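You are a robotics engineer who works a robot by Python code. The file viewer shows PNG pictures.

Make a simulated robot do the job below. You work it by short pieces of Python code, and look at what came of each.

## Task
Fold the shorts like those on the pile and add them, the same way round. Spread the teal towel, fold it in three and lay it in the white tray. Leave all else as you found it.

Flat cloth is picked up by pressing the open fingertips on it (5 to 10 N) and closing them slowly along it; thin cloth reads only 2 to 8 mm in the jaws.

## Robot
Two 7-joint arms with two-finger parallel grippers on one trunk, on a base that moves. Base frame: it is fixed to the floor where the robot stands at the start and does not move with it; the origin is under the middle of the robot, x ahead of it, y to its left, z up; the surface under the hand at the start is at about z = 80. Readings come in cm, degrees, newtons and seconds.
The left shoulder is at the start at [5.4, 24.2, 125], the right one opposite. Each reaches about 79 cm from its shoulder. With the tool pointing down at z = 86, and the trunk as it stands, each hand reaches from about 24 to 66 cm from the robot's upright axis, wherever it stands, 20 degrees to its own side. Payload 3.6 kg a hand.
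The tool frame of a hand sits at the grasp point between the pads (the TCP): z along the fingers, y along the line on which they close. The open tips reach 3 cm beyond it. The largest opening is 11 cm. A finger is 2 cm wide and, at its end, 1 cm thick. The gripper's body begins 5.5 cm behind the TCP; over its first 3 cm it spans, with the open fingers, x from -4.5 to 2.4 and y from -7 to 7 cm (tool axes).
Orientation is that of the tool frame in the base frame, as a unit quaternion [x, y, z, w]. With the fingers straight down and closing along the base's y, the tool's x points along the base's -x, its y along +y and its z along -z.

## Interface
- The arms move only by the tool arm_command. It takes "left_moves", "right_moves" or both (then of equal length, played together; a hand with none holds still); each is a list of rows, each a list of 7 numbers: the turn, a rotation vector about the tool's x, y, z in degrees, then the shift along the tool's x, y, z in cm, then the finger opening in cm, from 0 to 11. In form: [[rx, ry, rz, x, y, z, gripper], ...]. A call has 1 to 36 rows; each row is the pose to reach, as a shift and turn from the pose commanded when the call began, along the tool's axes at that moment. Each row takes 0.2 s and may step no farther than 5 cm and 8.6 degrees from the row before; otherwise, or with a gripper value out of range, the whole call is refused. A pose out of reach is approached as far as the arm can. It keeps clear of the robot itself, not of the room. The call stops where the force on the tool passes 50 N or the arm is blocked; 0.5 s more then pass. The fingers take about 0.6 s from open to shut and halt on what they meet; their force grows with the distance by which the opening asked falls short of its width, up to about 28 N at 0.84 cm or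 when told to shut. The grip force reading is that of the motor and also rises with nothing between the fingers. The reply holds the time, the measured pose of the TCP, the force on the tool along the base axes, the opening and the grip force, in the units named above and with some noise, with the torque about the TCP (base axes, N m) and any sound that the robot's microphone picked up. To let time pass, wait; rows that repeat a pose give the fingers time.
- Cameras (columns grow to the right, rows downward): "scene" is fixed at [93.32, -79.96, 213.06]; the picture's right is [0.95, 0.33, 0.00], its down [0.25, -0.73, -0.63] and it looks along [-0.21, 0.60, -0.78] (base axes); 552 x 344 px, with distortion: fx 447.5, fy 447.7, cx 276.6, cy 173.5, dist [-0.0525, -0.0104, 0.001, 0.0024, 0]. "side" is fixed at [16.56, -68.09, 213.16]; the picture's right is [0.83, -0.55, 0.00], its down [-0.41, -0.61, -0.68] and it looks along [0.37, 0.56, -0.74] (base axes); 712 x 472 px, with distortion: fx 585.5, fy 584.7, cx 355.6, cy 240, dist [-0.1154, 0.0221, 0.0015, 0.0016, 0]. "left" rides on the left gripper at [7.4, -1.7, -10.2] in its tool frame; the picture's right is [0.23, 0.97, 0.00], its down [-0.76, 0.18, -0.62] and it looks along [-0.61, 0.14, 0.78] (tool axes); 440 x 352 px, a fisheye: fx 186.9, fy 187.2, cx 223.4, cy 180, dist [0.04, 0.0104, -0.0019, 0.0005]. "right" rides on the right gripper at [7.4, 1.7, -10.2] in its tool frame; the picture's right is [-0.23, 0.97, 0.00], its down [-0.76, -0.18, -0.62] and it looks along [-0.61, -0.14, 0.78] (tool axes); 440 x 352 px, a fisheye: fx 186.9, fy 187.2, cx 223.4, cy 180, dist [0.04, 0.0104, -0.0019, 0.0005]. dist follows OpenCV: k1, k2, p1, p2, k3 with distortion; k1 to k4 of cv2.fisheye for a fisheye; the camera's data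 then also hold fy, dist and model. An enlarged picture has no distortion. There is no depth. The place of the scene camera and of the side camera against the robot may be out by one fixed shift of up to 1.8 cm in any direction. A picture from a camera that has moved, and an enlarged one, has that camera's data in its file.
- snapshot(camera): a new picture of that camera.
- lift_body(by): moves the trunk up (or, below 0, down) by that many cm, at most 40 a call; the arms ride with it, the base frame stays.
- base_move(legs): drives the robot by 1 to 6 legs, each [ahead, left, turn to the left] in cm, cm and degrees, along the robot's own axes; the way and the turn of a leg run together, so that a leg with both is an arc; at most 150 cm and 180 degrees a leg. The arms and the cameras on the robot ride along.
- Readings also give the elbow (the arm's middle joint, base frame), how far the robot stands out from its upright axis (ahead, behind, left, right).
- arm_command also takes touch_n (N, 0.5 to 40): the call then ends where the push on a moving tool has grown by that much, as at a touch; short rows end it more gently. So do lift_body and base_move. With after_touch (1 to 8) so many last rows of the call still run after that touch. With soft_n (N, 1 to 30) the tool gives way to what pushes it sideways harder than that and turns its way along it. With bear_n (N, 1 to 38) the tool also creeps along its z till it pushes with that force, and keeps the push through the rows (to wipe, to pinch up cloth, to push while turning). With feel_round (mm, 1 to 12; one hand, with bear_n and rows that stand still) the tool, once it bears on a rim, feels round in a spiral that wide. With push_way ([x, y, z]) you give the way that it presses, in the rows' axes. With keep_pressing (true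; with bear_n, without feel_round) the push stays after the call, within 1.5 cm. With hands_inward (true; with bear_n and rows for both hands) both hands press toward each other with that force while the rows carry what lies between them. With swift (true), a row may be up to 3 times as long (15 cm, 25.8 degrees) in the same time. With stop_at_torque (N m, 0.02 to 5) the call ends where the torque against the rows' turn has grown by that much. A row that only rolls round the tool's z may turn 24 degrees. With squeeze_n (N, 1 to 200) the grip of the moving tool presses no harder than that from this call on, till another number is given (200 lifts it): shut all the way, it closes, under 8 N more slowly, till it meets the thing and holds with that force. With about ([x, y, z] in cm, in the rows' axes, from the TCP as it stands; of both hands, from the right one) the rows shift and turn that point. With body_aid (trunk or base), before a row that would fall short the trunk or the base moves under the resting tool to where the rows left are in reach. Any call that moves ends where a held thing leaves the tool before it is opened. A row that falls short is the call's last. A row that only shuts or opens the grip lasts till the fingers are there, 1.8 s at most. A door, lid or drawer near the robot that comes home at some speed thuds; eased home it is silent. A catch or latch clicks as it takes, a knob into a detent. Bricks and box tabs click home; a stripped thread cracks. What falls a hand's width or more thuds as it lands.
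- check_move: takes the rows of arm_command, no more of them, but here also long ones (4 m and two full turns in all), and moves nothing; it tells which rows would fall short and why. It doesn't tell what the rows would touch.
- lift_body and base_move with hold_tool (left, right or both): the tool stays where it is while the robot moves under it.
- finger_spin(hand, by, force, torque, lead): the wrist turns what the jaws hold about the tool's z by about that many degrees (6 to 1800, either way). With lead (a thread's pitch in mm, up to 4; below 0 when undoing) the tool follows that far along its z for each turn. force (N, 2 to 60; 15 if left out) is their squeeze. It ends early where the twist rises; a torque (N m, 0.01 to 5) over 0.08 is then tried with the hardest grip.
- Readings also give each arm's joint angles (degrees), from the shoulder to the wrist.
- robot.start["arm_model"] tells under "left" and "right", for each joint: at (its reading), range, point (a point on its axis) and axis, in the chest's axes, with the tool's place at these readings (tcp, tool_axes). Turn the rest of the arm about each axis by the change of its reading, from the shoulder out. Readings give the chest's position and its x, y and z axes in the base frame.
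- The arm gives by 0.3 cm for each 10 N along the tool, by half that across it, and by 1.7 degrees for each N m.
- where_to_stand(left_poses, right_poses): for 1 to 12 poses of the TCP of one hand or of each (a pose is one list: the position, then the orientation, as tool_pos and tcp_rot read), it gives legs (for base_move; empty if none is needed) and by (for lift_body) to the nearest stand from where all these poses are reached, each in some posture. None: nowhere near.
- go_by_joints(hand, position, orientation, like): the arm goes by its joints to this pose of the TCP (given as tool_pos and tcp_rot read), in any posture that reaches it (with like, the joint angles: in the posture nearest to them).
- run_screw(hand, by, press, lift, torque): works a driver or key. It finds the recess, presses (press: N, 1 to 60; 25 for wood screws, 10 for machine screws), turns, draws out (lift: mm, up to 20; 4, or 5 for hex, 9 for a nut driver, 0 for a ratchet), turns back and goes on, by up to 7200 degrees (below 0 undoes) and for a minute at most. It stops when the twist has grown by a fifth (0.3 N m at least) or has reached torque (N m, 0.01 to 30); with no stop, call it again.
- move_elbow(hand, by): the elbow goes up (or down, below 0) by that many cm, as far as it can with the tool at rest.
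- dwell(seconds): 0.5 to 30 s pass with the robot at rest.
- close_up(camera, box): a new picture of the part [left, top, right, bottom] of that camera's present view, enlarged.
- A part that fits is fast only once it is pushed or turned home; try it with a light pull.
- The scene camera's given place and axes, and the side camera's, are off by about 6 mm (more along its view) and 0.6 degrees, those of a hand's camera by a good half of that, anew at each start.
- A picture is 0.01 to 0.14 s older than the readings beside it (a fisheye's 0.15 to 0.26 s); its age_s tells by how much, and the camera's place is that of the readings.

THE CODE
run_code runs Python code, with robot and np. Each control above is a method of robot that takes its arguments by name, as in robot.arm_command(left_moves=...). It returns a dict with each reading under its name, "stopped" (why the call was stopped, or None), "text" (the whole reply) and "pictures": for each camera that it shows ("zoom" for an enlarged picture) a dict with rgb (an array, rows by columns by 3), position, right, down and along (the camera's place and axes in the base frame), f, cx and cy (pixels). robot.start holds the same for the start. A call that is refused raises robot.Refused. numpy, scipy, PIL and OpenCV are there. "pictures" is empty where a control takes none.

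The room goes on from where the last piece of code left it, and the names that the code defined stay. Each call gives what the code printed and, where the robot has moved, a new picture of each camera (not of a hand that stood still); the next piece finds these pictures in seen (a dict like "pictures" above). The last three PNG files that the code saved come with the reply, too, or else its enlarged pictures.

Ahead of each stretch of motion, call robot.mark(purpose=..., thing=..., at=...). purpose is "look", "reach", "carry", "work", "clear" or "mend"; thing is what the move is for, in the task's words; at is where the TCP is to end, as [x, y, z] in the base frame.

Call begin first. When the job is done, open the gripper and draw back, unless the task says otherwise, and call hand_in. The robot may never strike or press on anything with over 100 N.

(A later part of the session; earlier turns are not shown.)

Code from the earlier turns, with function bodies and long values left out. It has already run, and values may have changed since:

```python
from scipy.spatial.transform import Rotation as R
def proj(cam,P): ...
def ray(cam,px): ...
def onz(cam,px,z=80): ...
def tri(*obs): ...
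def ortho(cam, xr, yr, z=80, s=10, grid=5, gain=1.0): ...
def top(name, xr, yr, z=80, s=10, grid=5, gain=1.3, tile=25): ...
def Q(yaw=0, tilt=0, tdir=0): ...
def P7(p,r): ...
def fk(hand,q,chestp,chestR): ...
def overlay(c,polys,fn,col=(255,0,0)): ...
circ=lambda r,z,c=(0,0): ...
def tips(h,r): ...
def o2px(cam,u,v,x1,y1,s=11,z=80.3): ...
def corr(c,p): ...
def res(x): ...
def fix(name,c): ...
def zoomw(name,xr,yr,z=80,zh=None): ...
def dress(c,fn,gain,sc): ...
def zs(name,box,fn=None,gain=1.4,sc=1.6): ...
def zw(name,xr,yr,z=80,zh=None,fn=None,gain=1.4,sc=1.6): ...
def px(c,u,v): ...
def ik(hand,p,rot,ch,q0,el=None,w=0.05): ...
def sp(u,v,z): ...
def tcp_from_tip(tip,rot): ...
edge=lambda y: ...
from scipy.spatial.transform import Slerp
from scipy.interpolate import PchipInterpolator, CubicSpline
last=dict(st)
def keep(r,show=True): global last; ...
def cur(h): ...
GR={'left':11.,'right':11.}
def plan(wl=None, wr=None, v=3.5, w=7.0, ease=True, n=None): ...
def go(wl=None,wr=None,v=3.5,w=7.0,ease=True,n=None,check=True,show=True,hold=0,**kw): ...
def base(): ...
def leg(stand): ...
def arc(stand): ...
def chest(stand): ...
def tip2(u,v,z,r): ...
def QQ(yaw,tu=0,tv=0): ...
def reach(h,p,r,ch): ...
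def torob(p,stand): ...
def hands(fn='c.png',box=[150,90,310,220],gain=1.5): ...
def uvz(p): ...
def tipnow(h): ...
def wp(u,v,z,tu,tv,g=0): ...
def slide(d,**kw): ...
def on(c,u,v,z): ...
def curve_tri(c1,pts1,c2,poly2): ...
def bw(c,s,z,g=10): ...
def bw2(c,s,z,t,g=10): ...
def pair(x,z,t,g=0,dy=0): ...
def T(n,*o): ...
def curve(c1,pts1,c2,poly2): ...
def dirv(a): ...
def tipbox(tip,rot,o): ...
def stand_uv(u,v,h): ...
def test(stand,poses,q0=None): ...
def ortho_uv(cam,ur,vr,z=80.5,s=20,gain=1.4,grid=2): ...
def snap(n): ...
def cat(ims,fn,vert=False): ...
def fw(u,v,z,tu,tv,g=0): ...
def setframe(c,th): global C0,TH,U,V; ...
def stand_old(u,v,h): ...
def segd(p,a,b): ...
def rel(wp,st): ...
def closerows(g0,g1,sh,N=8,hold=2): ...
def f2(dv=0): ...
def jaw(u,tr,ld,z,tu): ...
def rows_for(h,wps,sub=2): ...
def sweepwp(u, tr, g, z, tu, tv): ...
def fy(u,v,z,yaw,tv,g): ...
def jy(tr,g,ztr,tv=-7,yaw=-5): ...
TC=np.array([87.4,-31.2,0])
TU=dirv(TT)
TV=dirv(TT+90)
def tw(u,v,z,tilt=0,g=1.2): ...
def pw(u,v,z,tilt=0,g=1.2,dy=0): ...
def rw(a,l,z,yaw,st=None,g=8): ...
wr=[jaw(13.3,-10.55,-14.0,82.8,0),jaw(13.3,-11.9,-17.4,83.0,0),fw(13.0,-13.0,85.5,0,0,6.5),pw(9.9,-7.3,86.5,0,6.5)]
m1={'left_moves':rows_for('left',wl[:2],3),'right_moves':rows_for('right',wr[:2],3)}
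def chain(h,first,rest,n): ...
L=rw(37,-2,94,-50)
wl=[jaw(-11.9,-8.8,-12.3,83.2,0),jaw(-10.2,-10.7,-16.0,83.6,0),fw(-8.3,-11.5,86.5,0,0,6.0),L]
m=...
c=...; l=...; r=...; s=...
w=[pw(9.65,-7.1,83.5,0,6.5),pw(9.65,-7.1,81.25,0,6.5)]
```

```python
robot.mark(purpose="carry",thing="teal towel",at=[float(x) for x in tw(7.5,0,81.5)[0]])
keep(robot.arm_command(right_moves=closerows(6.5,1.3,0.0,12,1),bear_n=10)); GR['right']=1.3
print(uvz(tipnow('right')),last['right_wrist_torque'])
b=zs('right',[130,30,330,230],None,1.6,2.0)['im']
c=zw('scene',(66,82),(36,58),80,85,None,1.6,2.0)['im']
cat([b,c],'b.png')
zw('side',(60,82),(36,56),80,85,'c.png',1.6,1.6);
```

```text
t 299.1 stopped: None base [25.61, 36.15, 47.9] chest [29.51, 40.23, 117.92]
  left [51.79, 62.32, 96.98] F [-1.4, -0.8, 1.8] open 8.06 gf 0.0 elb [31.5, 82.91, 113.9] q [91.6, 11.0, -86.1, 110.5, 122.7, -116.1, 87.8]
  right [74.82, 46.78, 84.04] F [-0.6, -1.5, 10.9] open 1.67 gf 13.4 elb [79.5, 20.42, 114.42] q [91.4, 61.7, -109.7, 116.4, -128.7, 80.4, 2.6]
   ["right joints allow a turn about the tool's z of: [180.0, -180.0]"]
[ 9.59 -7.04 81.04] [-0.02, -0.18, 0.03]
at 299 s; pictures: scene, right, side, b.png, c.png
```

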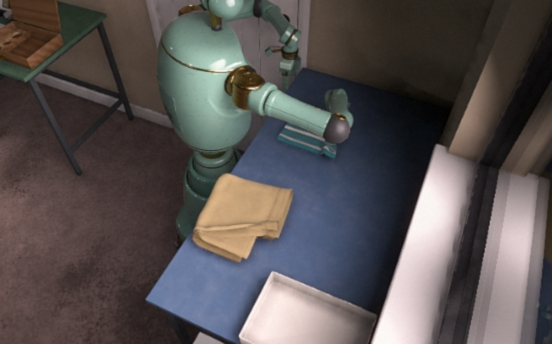

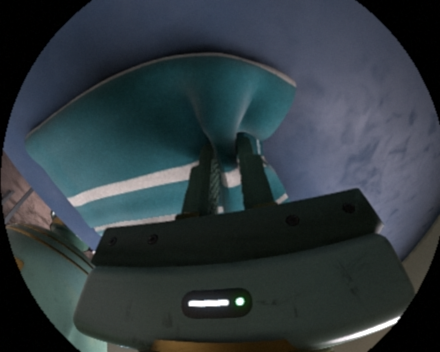

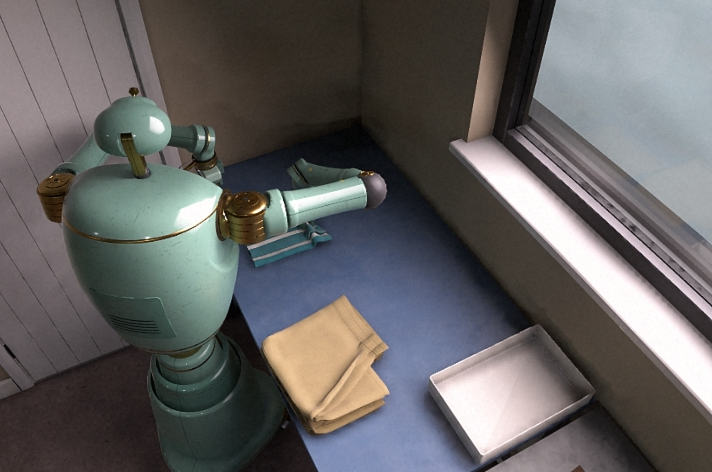

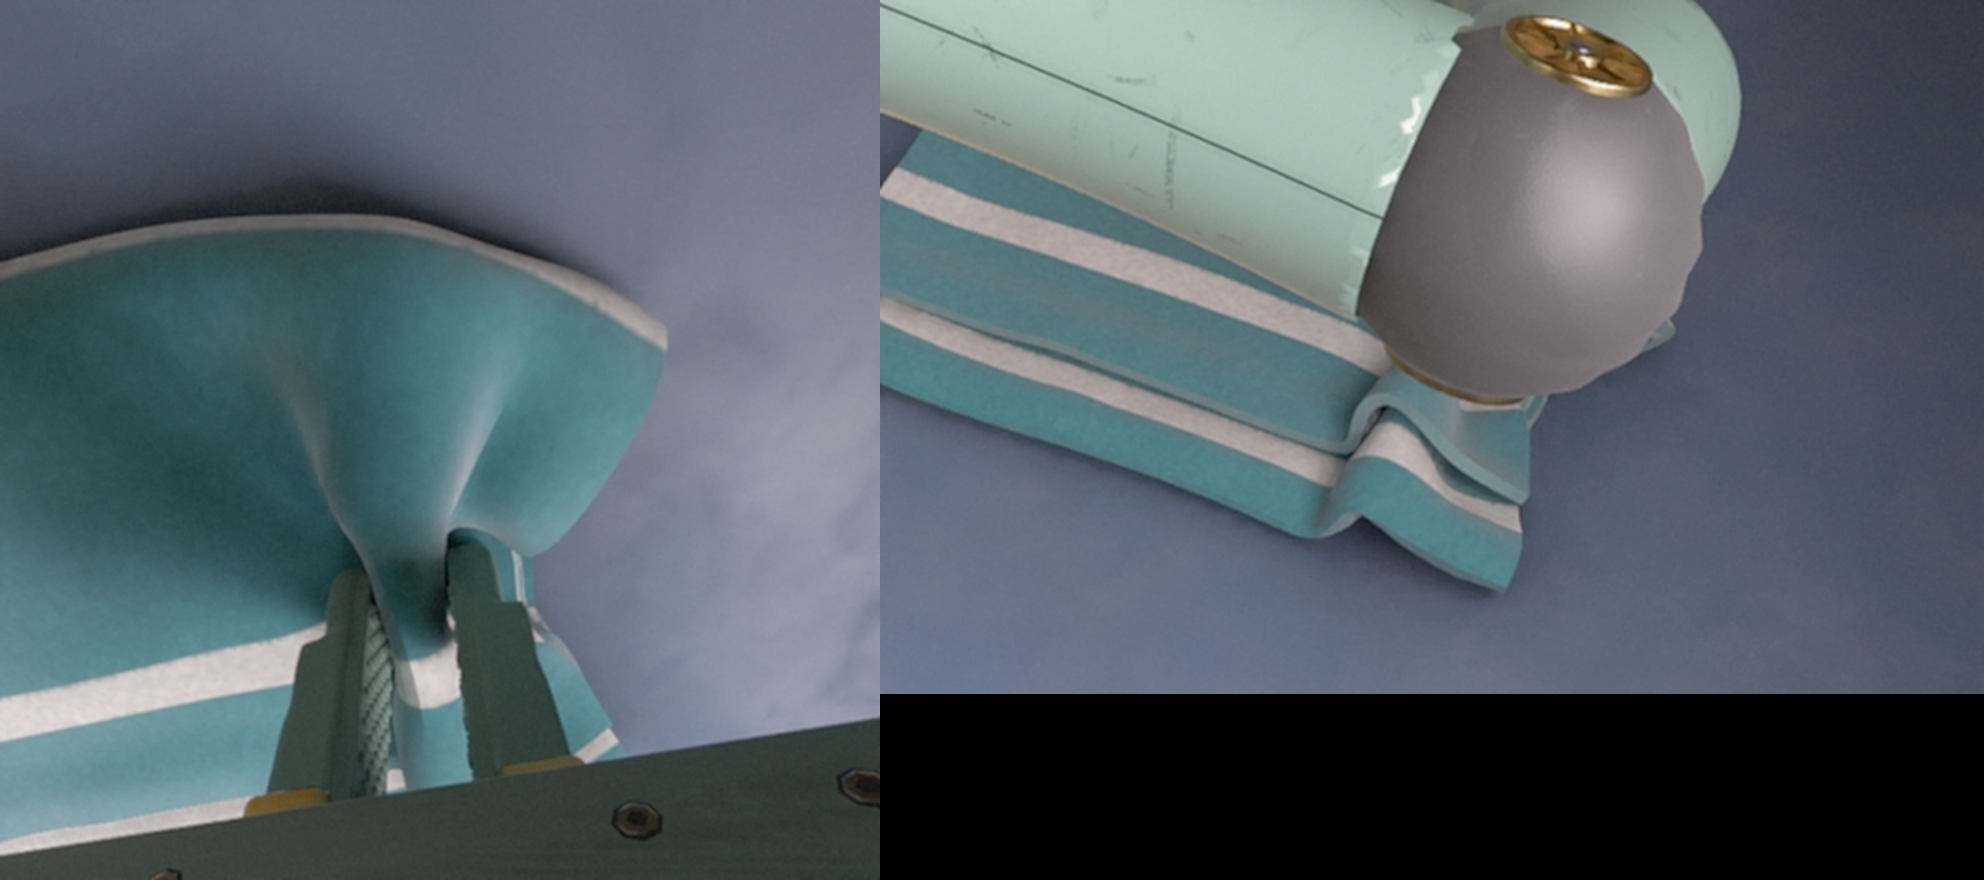

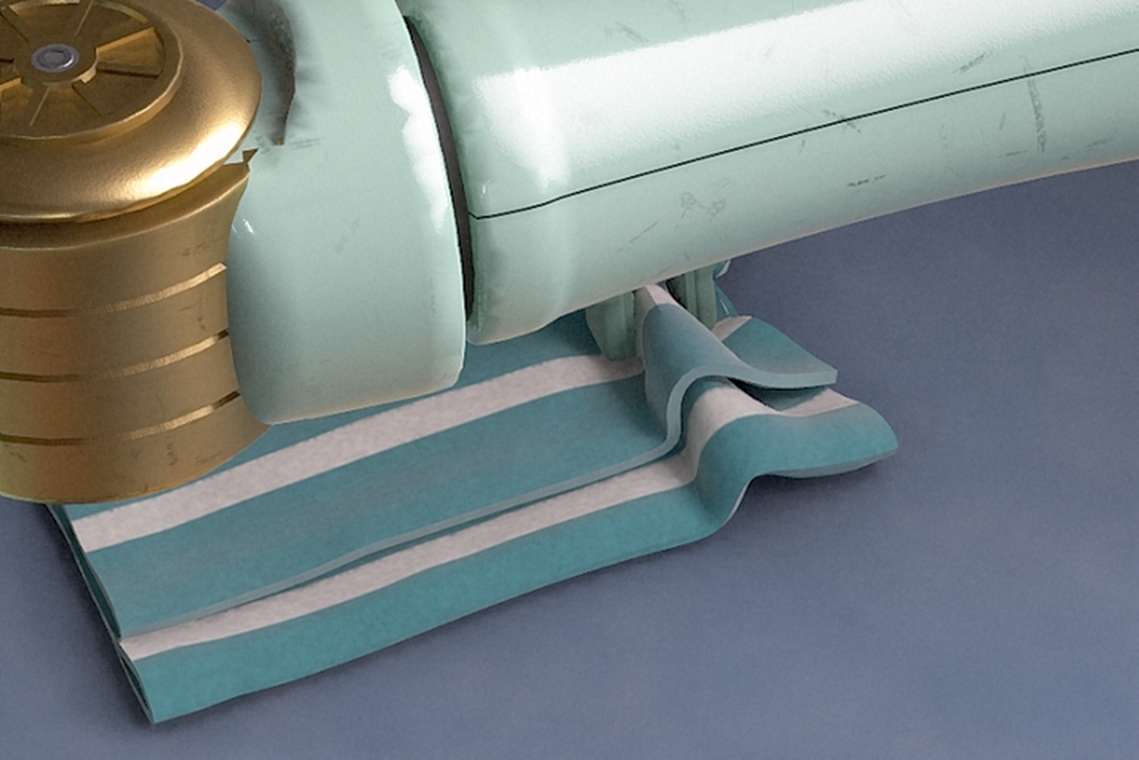

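```python
w=[pw(9.2,-7.05,84.5,0,1.3),pw(6.5,-7.05,94,0,1.3),pw(5.0,-7.05,104.5,0,1.3)]
go(None,w,v=2.0)
print(uvz(tipnow('right')))
b=zs('right',[60,0,400,250],None,1.6,2.0)['im']
c=zw('scene',(58,82),(36,58),80,106,None,1.6,2.0)['im']
cat([b,c],'b.png')
cat([zw('side',(58,82),(36,56),80,106,None,1.6,1.4)['im'],zs('left',[0,100,220,330],None,1.6,2.0)['im']],'c.png')
```

```text
t 302.8 stopped: None base [25.61, 36.15, 47.9] chest [29.58, 40.29, 117.87]
  left [51.86, 62.35, 96.95] F [-1.6, -0.3, 1.8] open 8.06 gf 0.1 elb [31.5, 82.91, 113.9] q [91.7, 11.0, -86.1, 110.5, 122.9, -116.1, 87.8]
  right [70.31, 47.6, 107.16] F [-0.7, -0.4, -0.1] open 1.53 gf 10.4 elb [79.01, 20.0, 123.8] q [121.1, 61.4, -97.6, 127.1, -112.0, 114.0, -5.0]
   ["right joints allow a turn about the tool's z of: [200.0, -170.0]"]
[  5.02  -6.99 104.16]
at 304 s; pictures: scene, right, side, b.png, c.png
```

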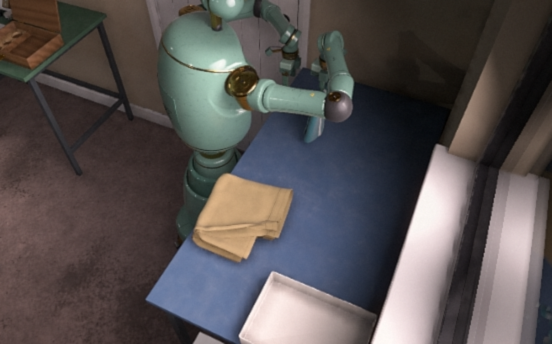

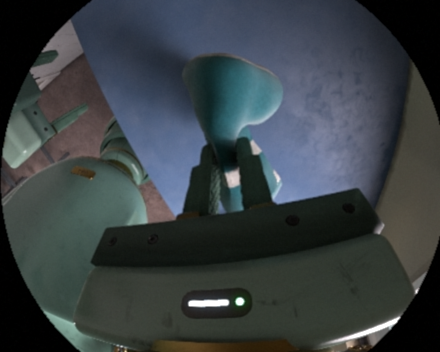

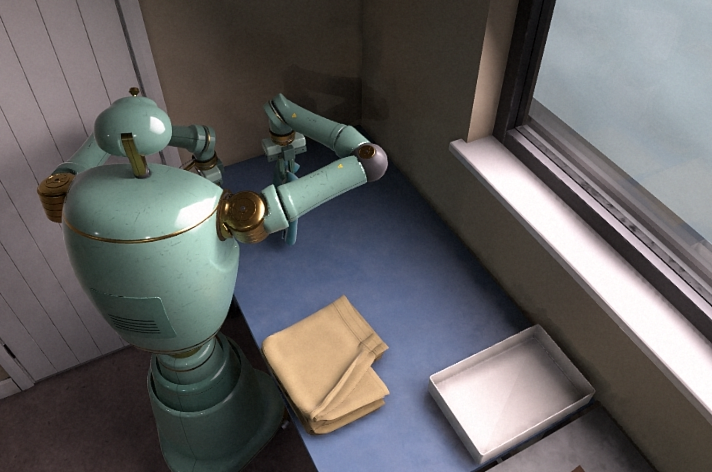

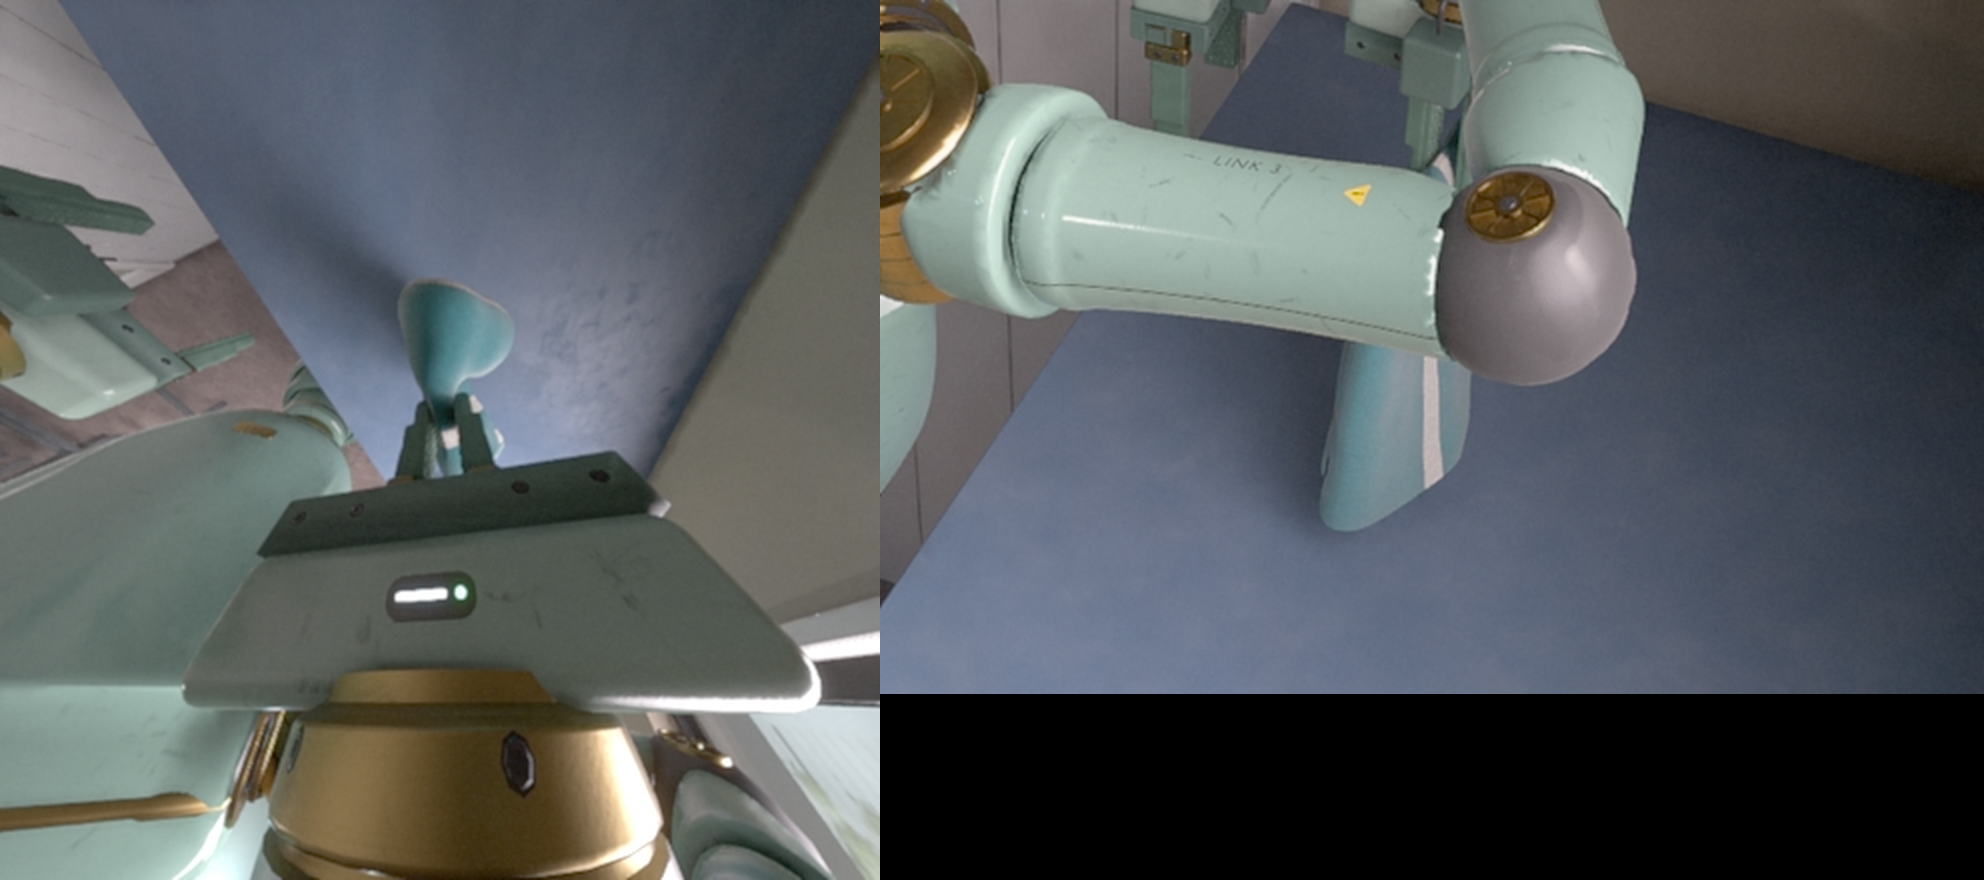

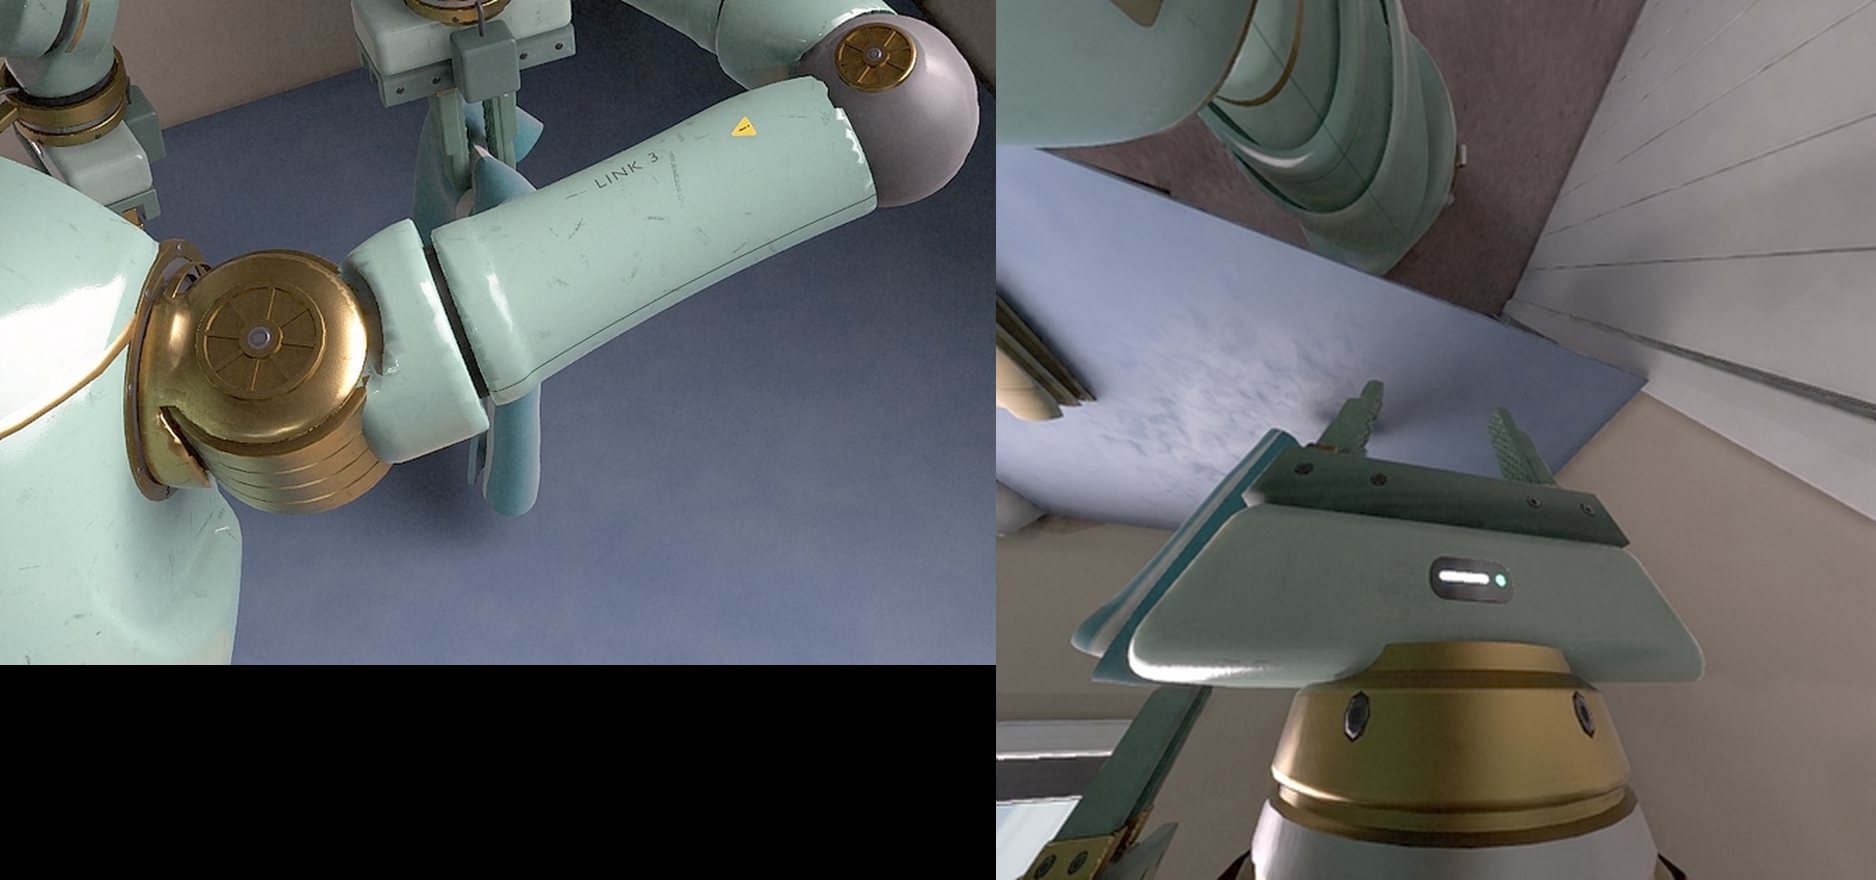

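```python
ST=(21.5,-7.0,47.9)
P0=tw(-15.0,0,109.5,0,1.3); S=rel(P0,ST)
print(S[0].round(1), torob(S[0],tuple(base())).round(1))
mid=(np.array([75.0,37.0,111.5]),Slerp([0,1],R.concatenate([cur('right')[1],S[1]]))(0.4),1.3)
m=plan(None,[mid,S],2.2,6); print(len(m['right_moves']),robot.check_move(**m)['text'])
L=rw(37,-2,94,-50); q=test(tuple(base()),[(L,mid),(L,S)])
L2=rw(37,-2,94,-50,ST)
test(ST,[(L2,P0),(L2,tw(-18,0,104)),(L2,tw(-15,0,101)),(L2,tw(-5,0,94)),(L2,tw(7.3,0,81.5,0)),(L2,tw(9.9,0,81.2,0))],q);
```

```text
[ 76.6  13.6 112.5] [ 17.4 -53.  112.5]
22 every row is in reach
 | left d39.8 e0.0 q[92, 10, -86, 109, 123, -116, 87] wr[ 37.  -2. 116.] el[ 31.  83. 114.] | right d31.9 e0.0 q[132, 82, -99, 127, -121, 135, -37] wr[ 34. -36. 130.] el[ 75.  10. 121.]
 | left d39.8 e0.0 q[92, 10, -86, 109, 123, -116, 87] wr[ 37.  -2. 116.] el[ 31.  83. 114.] | right d33.7 e0.0 q[94, 126, -59, 123, -128, 143, -91] wr[ 17. -53. 132.] el[ 57.  -5. 121.]
 | left d39.8 e0.0 q[92, 10, -86, 109, 123, -116, 87] wr[ 37.  -2. 116.] el[ 27.  39. 114.] | right d33.7 e0.0 q[94, 126, -59, 123, -128, 143, -91] wr[ 17. -53. 132.] el[ 53. -48. 121.]
 | left d39.8 e0.0 q[92, 10, -86, 109, 123, -116, 87] wr[ 37.  -2. 116.] el[ 27.  39. 114.] | right d29.1 e0.0 q[104, 132, -73, 134, -129, 136, -84] wr[ 16. -50. 126.] el[ 50. -49. 117.]
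 | left d39.8 e0.0 q[92, 10, -86, 109, 123, -116, 87] wr[ 37.  -2. 116.] el[ 27.  39. 114.] | right d31.2 e0.0 q[105, 129, -82, 129, -131, 130, -83] wr[ 17. -53. 123.] el[ 51. -48. 116.]
 | left d39.8 e0.0 q[92, 10, -86, 109, 123, -116, 87] wr[ 37.  -2. 116.] el[ 27.  39. 114.] | right d40.5 e0.0 q[107, 117, -98, 107, -130, 111, -82] wr[ 23. -61. 116.] el[ 58. -46. 116.]
 | left d39.8 e0.0 q[92, 10, -86, 109, 123, -116, 87] wr[ 37.  -2. 116.] el[ 27.  39. 114.] | right d54.4 e0.0 q[90, 89, -113, 62, -94, 73, -88] wr[ 30. -71. 104.] el[ 69. -37. 116.]
 | left d39.8 e0.0 q[92, 10, -86, 109, 123, -116, 87] wr[ 37.  -2. 116.] el[ 27.  39. 114.] | right d57.0 e0.0 q[87, 83, -113, 49, -87, 74, -96] wr[ 32. -73. 103.] el[ 71. -34. 115.]
at 307 s; pictures: scene, side
```

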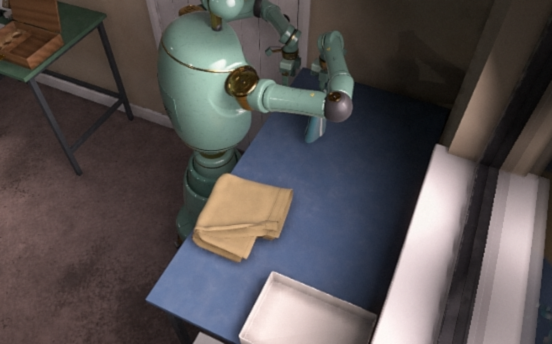

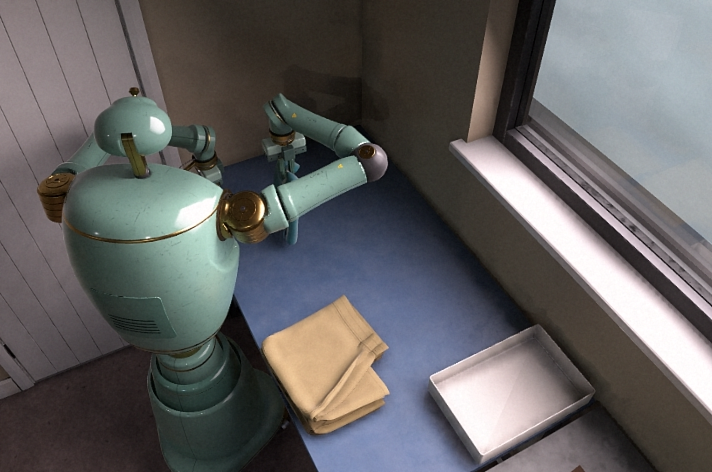

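```python
P0=tw(-15.0,0,109.5,6,1.3); S=rel(P0,ST)
mid=(np.array([74.5,37.0,111.5]),Slerp([0,1],R.concatenate([cur('right')[1],S[1]]))(0.4),1.3)
robot.mark(purpose="carry",thing="teal towel",at=[float(x) for x in tw(7.5,0,81.5)[0]])
r=go(None,[mid,S],v=2.2,w=6)
if r is not None and not r['stopped'] and last['right_opening']>1.3:
    keep(robot.base_move(legs=[arc(ST)]))
def tuv(p): d=np.array(p)-TC; return np.array([d@TU,d@TV,d[2]]).round(2)
print(tuv(tipnow('right')))
b=zs('right',[60,0,400,250],None,1.6,2.0)['im']
c=zw('scene',(60,95),(-44,-14),80,110,None,1.5,2.0)['im']
cat([b,c],'b.png')
zw('side',(60,95),(-44,-14),80,110,'c.png',1.5,1.6);
```

```text
t 311.8 stopped: None base [25.61, 36.15, 47.9] chest [29.56, 40.25, 117.87]
  left [51.85, 62.32, 96.98] F [-1.8, -0.1, 1.7] open 8.06 gf 0.0 elb [31.5, 82.91, 113.9] q [91.7, 11.0, -86.1, 110.5, 122.9, -116.1, 87.8]
  right [76.19, 13.58, 112.63] F [-0.7, -0.3, 0.0] open 1.53 gf 10.3 elb [55.49, -5.01, 120.09] q [95.8, 130.0, -57.9, 128.8, -127.2, 138.6, -87.2]
   ["right joints allow a turn about the tool's z of: [270.0, -90.0]"]
t 328.4 stopped: None base [21.33, -7.05, 48.1] chest [25.4, -2.74, 117.86]
  left [47.61, 19.37, 97.0] F [-1.6, -0.6, 1.4] open 8.06 gf 0.1 elb [27.19, 39.9, 113.9] q [91.8, 10.9, -86.1, 110.5, 122.9, -116.1, 87.9]
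  right [72.12, -29.23, 112.62] F [-0.5, -0.7, -0.2] open 1.53 gf 10.4 elb [51.5, -47.9, 120.11] q [95.8, 129.9, -57.9, 128.8, -127.2, 138.7, -87.2]
[-15.09   0.3  109.64]
at 329 s; pictures: scene, right, left, side, b.png, c.png
```

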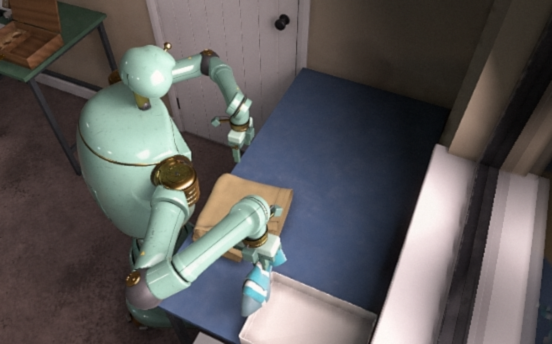

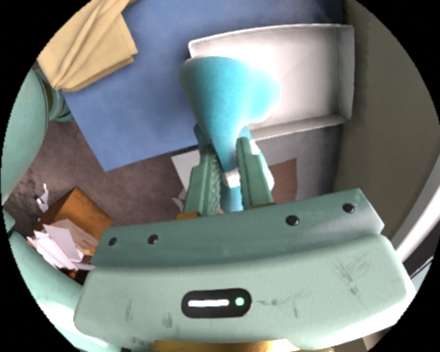

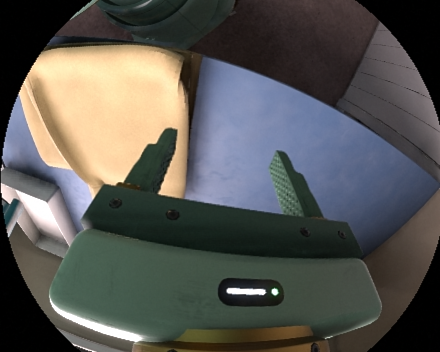

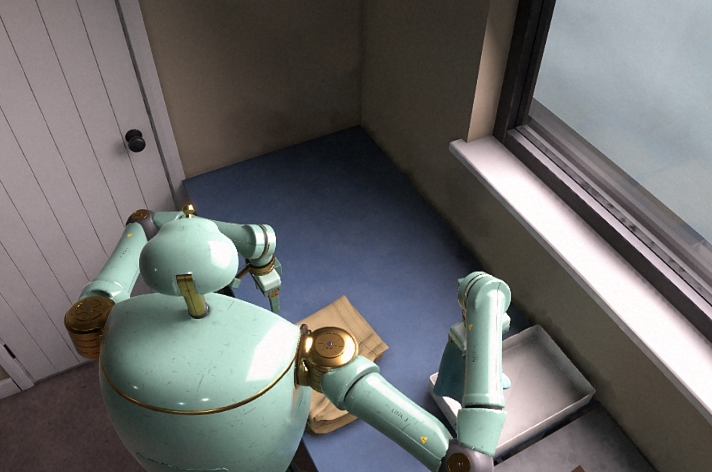

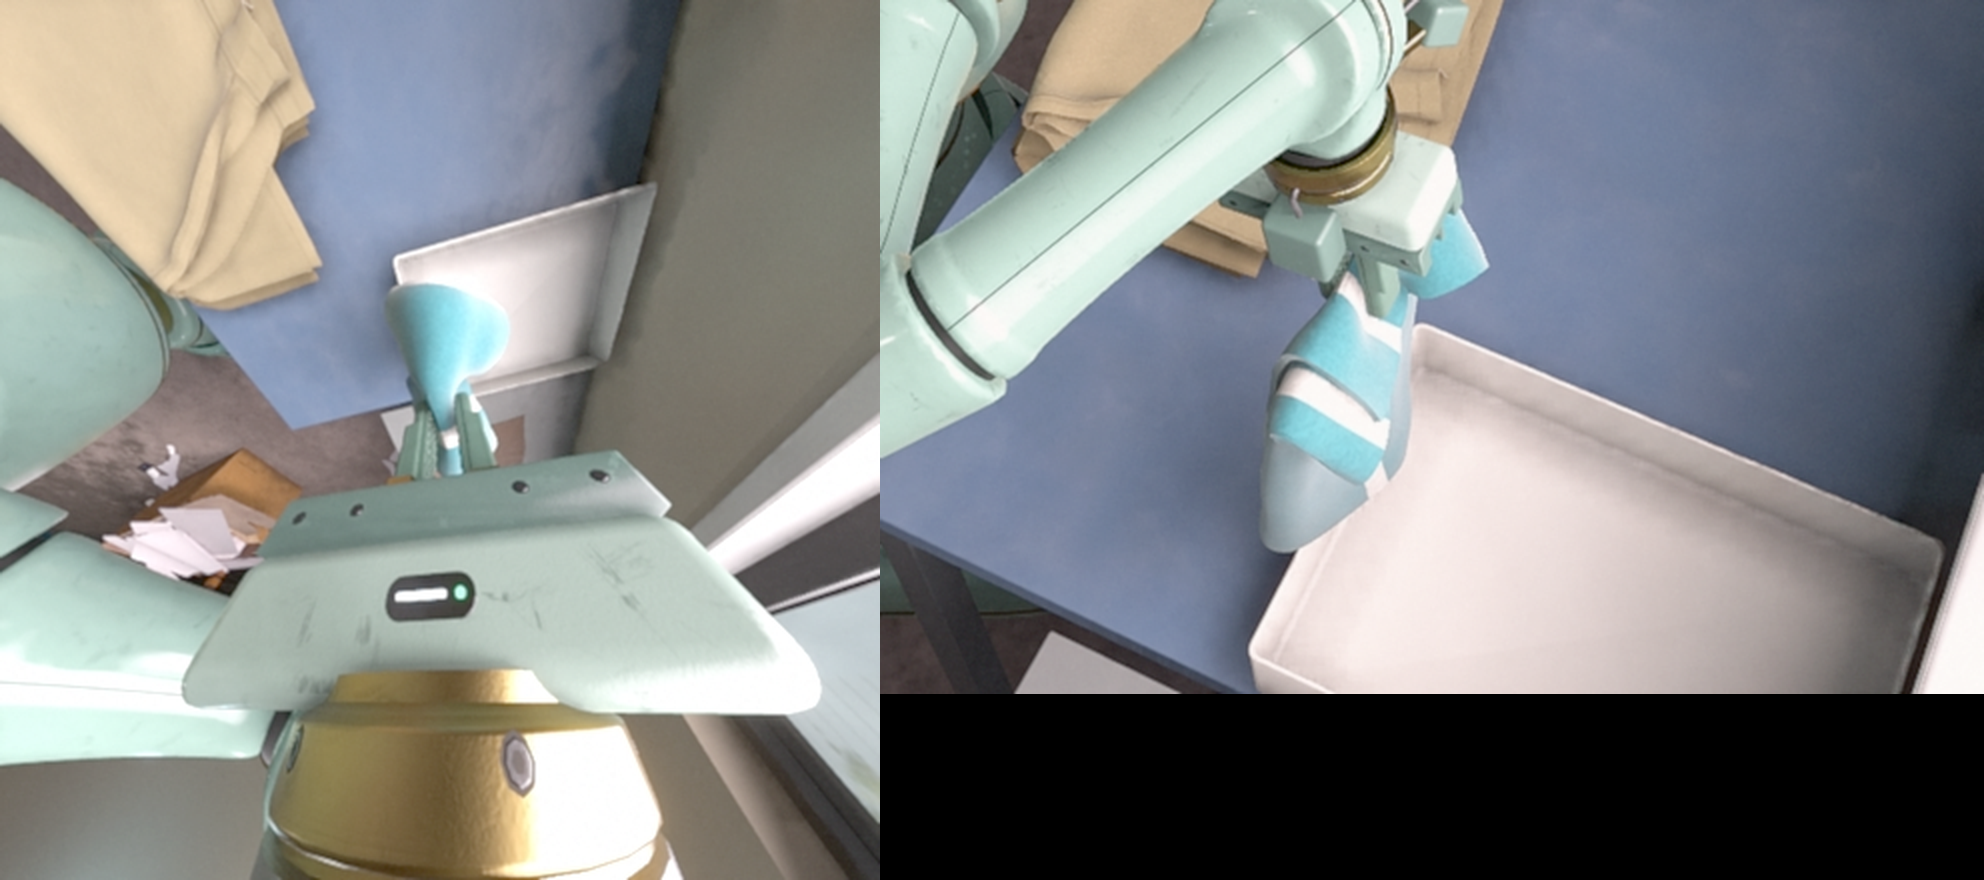

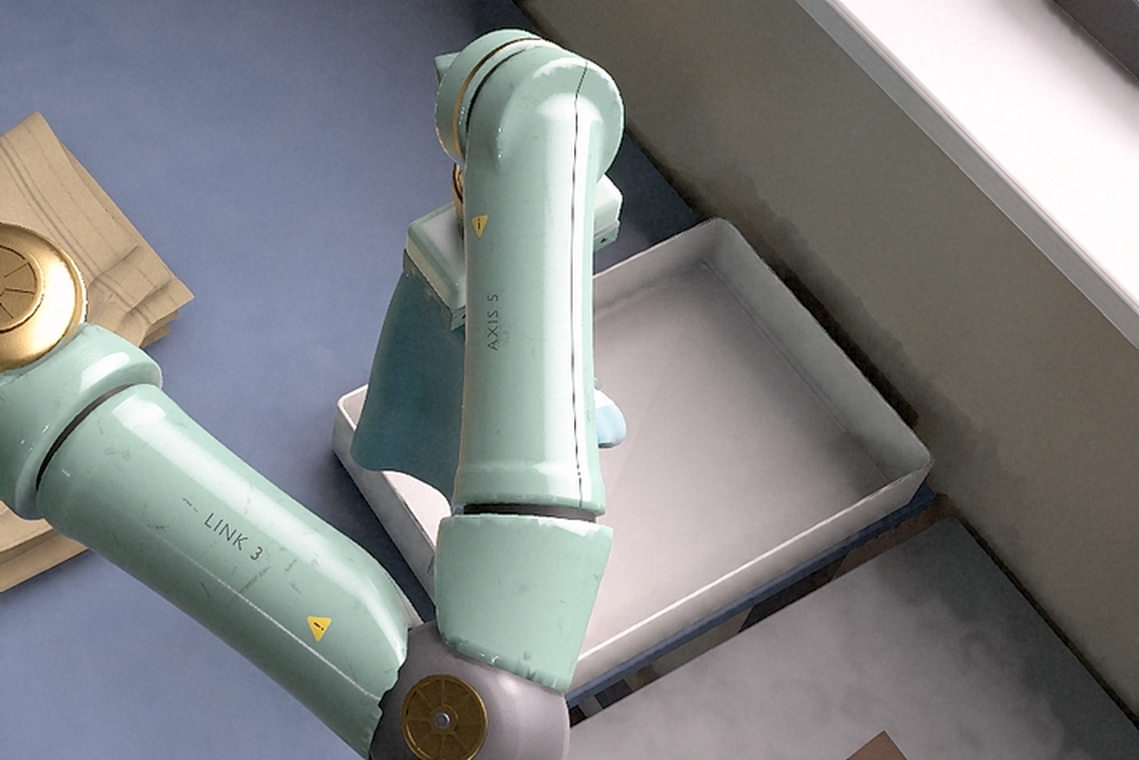

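```python
c=zw('scene',(64,84),(-42,-16),85,110,'a.png',1.2,2.0)
d=zw('side',(64,80),(-36,-16),85,105,'c.png',1.7,1.5)
e=zs('left',[0,150,110,270],'b.png',1.7,2.0)
print(c['im'].size,d['im'].size)
```

```text
(1104, 694) (1068, 712)
at 329 s; pictures: a.png, c.png, b.png
```

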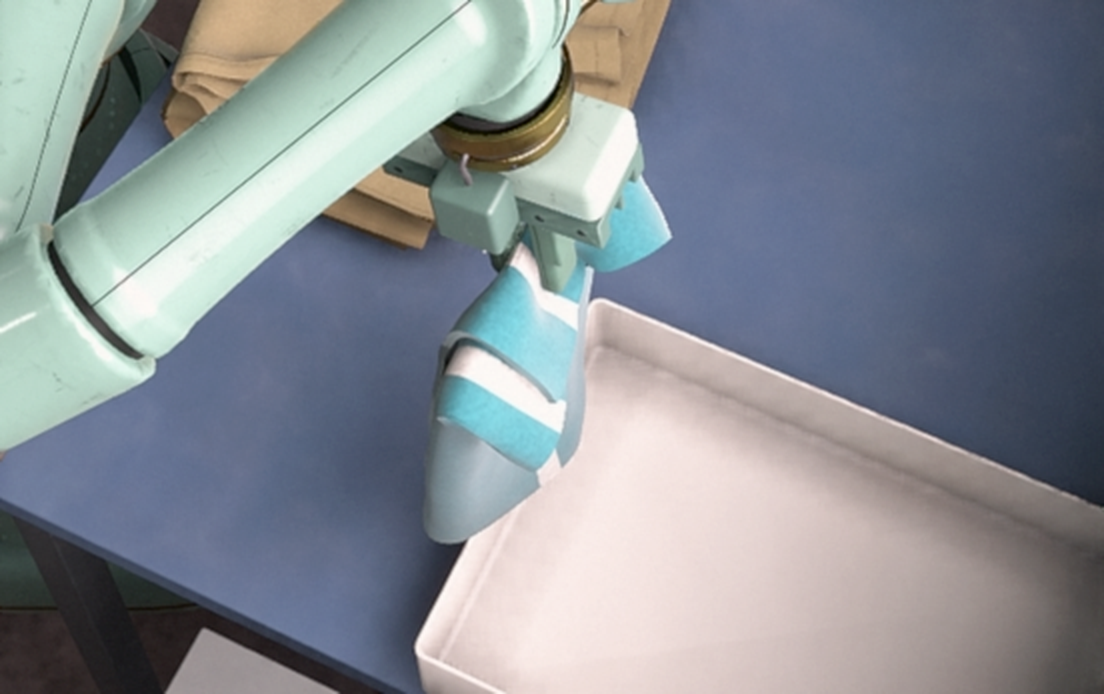

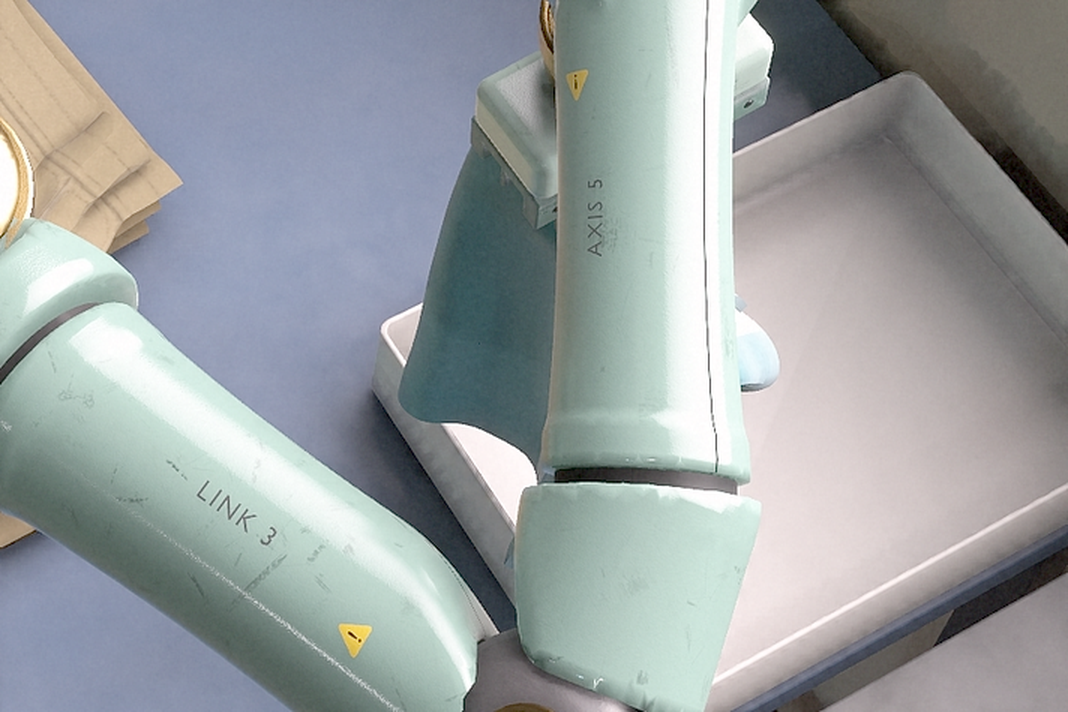

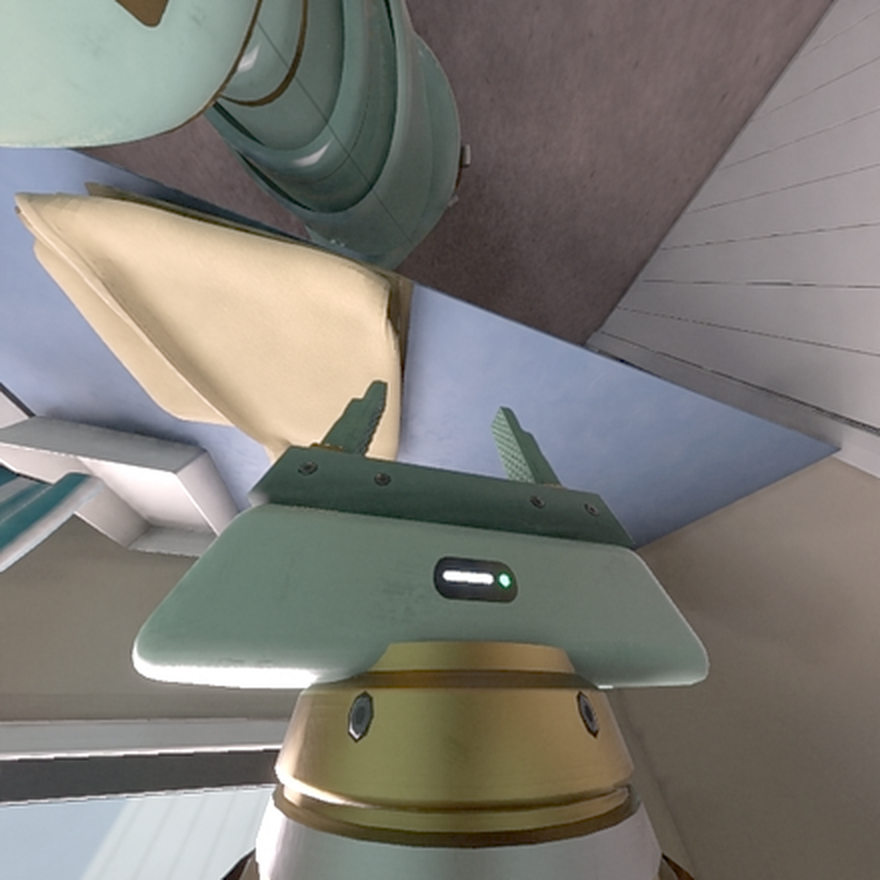

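```python
for z in (87.5,88.5,89.5):
    print(z,'-V corner',tuv(on(c,440,543,z)),'its back',tuv(on(c,424,520,z)),'mid front',tuv(on(c,548,478,z)),'front',tuv(on(c,580,440,z)),'| +V corner',tuv(on(d,405,408,z)),'top layer mid',tuv(on(d,490,432,z)),tuv(on(d,535,465,z)))
print('rim',tuv(on(c,417,652,85.7)),tuv(on(c,596,300,85.7)),tuv(on(d,383,328,85.7)),tuv(on(d,905,72,85.7)))
```

```text
87.5 -V corner [-18.1   -6.11  87.5 ] its back [-19.48  -5.33  87.5 ] mid front [-14.4   -0.38  87.5 ] front [-13.74   2.34  87.5 ] | +V corner [-19.02   6.2   87.5 ] top layer mid [-16.03   3.22  87.5 ] [-15.06   0.78  87.5 ]
88.5 -V corner [-17.87  -6.44  88.5 ] its back [-19.24  -5.67  88.5 ] mid front [-14.2   -0.76  88.5 ] front [-13.54   1.94  88.5 ] | +V corner [-19.4   5.8  88.5] top layer mid [-16.42   2.85  88.5 ] [-15.46   0.42  88.5 ]
89.5 -V corner [-17.64  -6.76  89.5 ] its back [-19.   -6.   89.5] mid front [-13.99  -1.13  89.5 ] front [-13.35   1.55  89.5 ] | +V corner [-19.77   5.4   89.5 ] top layer mid [-16.82   2.47  89.5 ] [-1.587e+01  6.000e-02  8.950e+01]
rim [-16.91 -11.3   85.7 ] [-16.92  11.25  85.7 ] [-16.94  11.2   85.7 ] [16.77 11.43 85.7 ]
at 329 s; pictures: none, as the robot has not moved
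```

```python
path=[(-18.9,108.3,2),(-19.2,104.0,0),(-14,102.0,0),(-8,99.0,0),(-3,94.3,0)]
w=[tw(u,0.35,z,t,1.3) for u,z,t in path]
r=go(None,w,v=1.6,w=4)
print(tuv(tipnow('right')))
b=zs('right',[40,0,360,250],None,1.2,2.0)['im']
c=zw('scene',(60,95),(-44,-14),80,100,None,1.1,2.0)['im']
cat([b,c],'b.png')
zw('side',(60,95),(-44,-14),80,100,'c.png',1.4,1.6);
```

```text
t 334.1 stopped: None base [21.33, -7.05, 48.1] chest [25.39, -2.74, 117.88]
  left [47.61, 19.37, 97.0] F [-1.4, -0.3, 1.7] open 8.06 gf 0.1 elb [27.19, 39.9, 113.9] q [91.7, 10.9, -86.1, 110.5, 122.9, -116.1, 87.9]
  right [84.39, -30.53, 97.28] F [-1.0, -0.5, 0.1] open 1.53 gf 9.5 elb [59.31, -45.09, 115.89] q [106.1, 115.4, -96.1, 103.3, -129.1, 111.1, -83.8]
   ["right joints allow a turn about the tool's z of: [280.0, -90.0]"]
[-3.06  0.33 94.28]
at 335 s; pictures: scene, right, side, b.png, c.png
```

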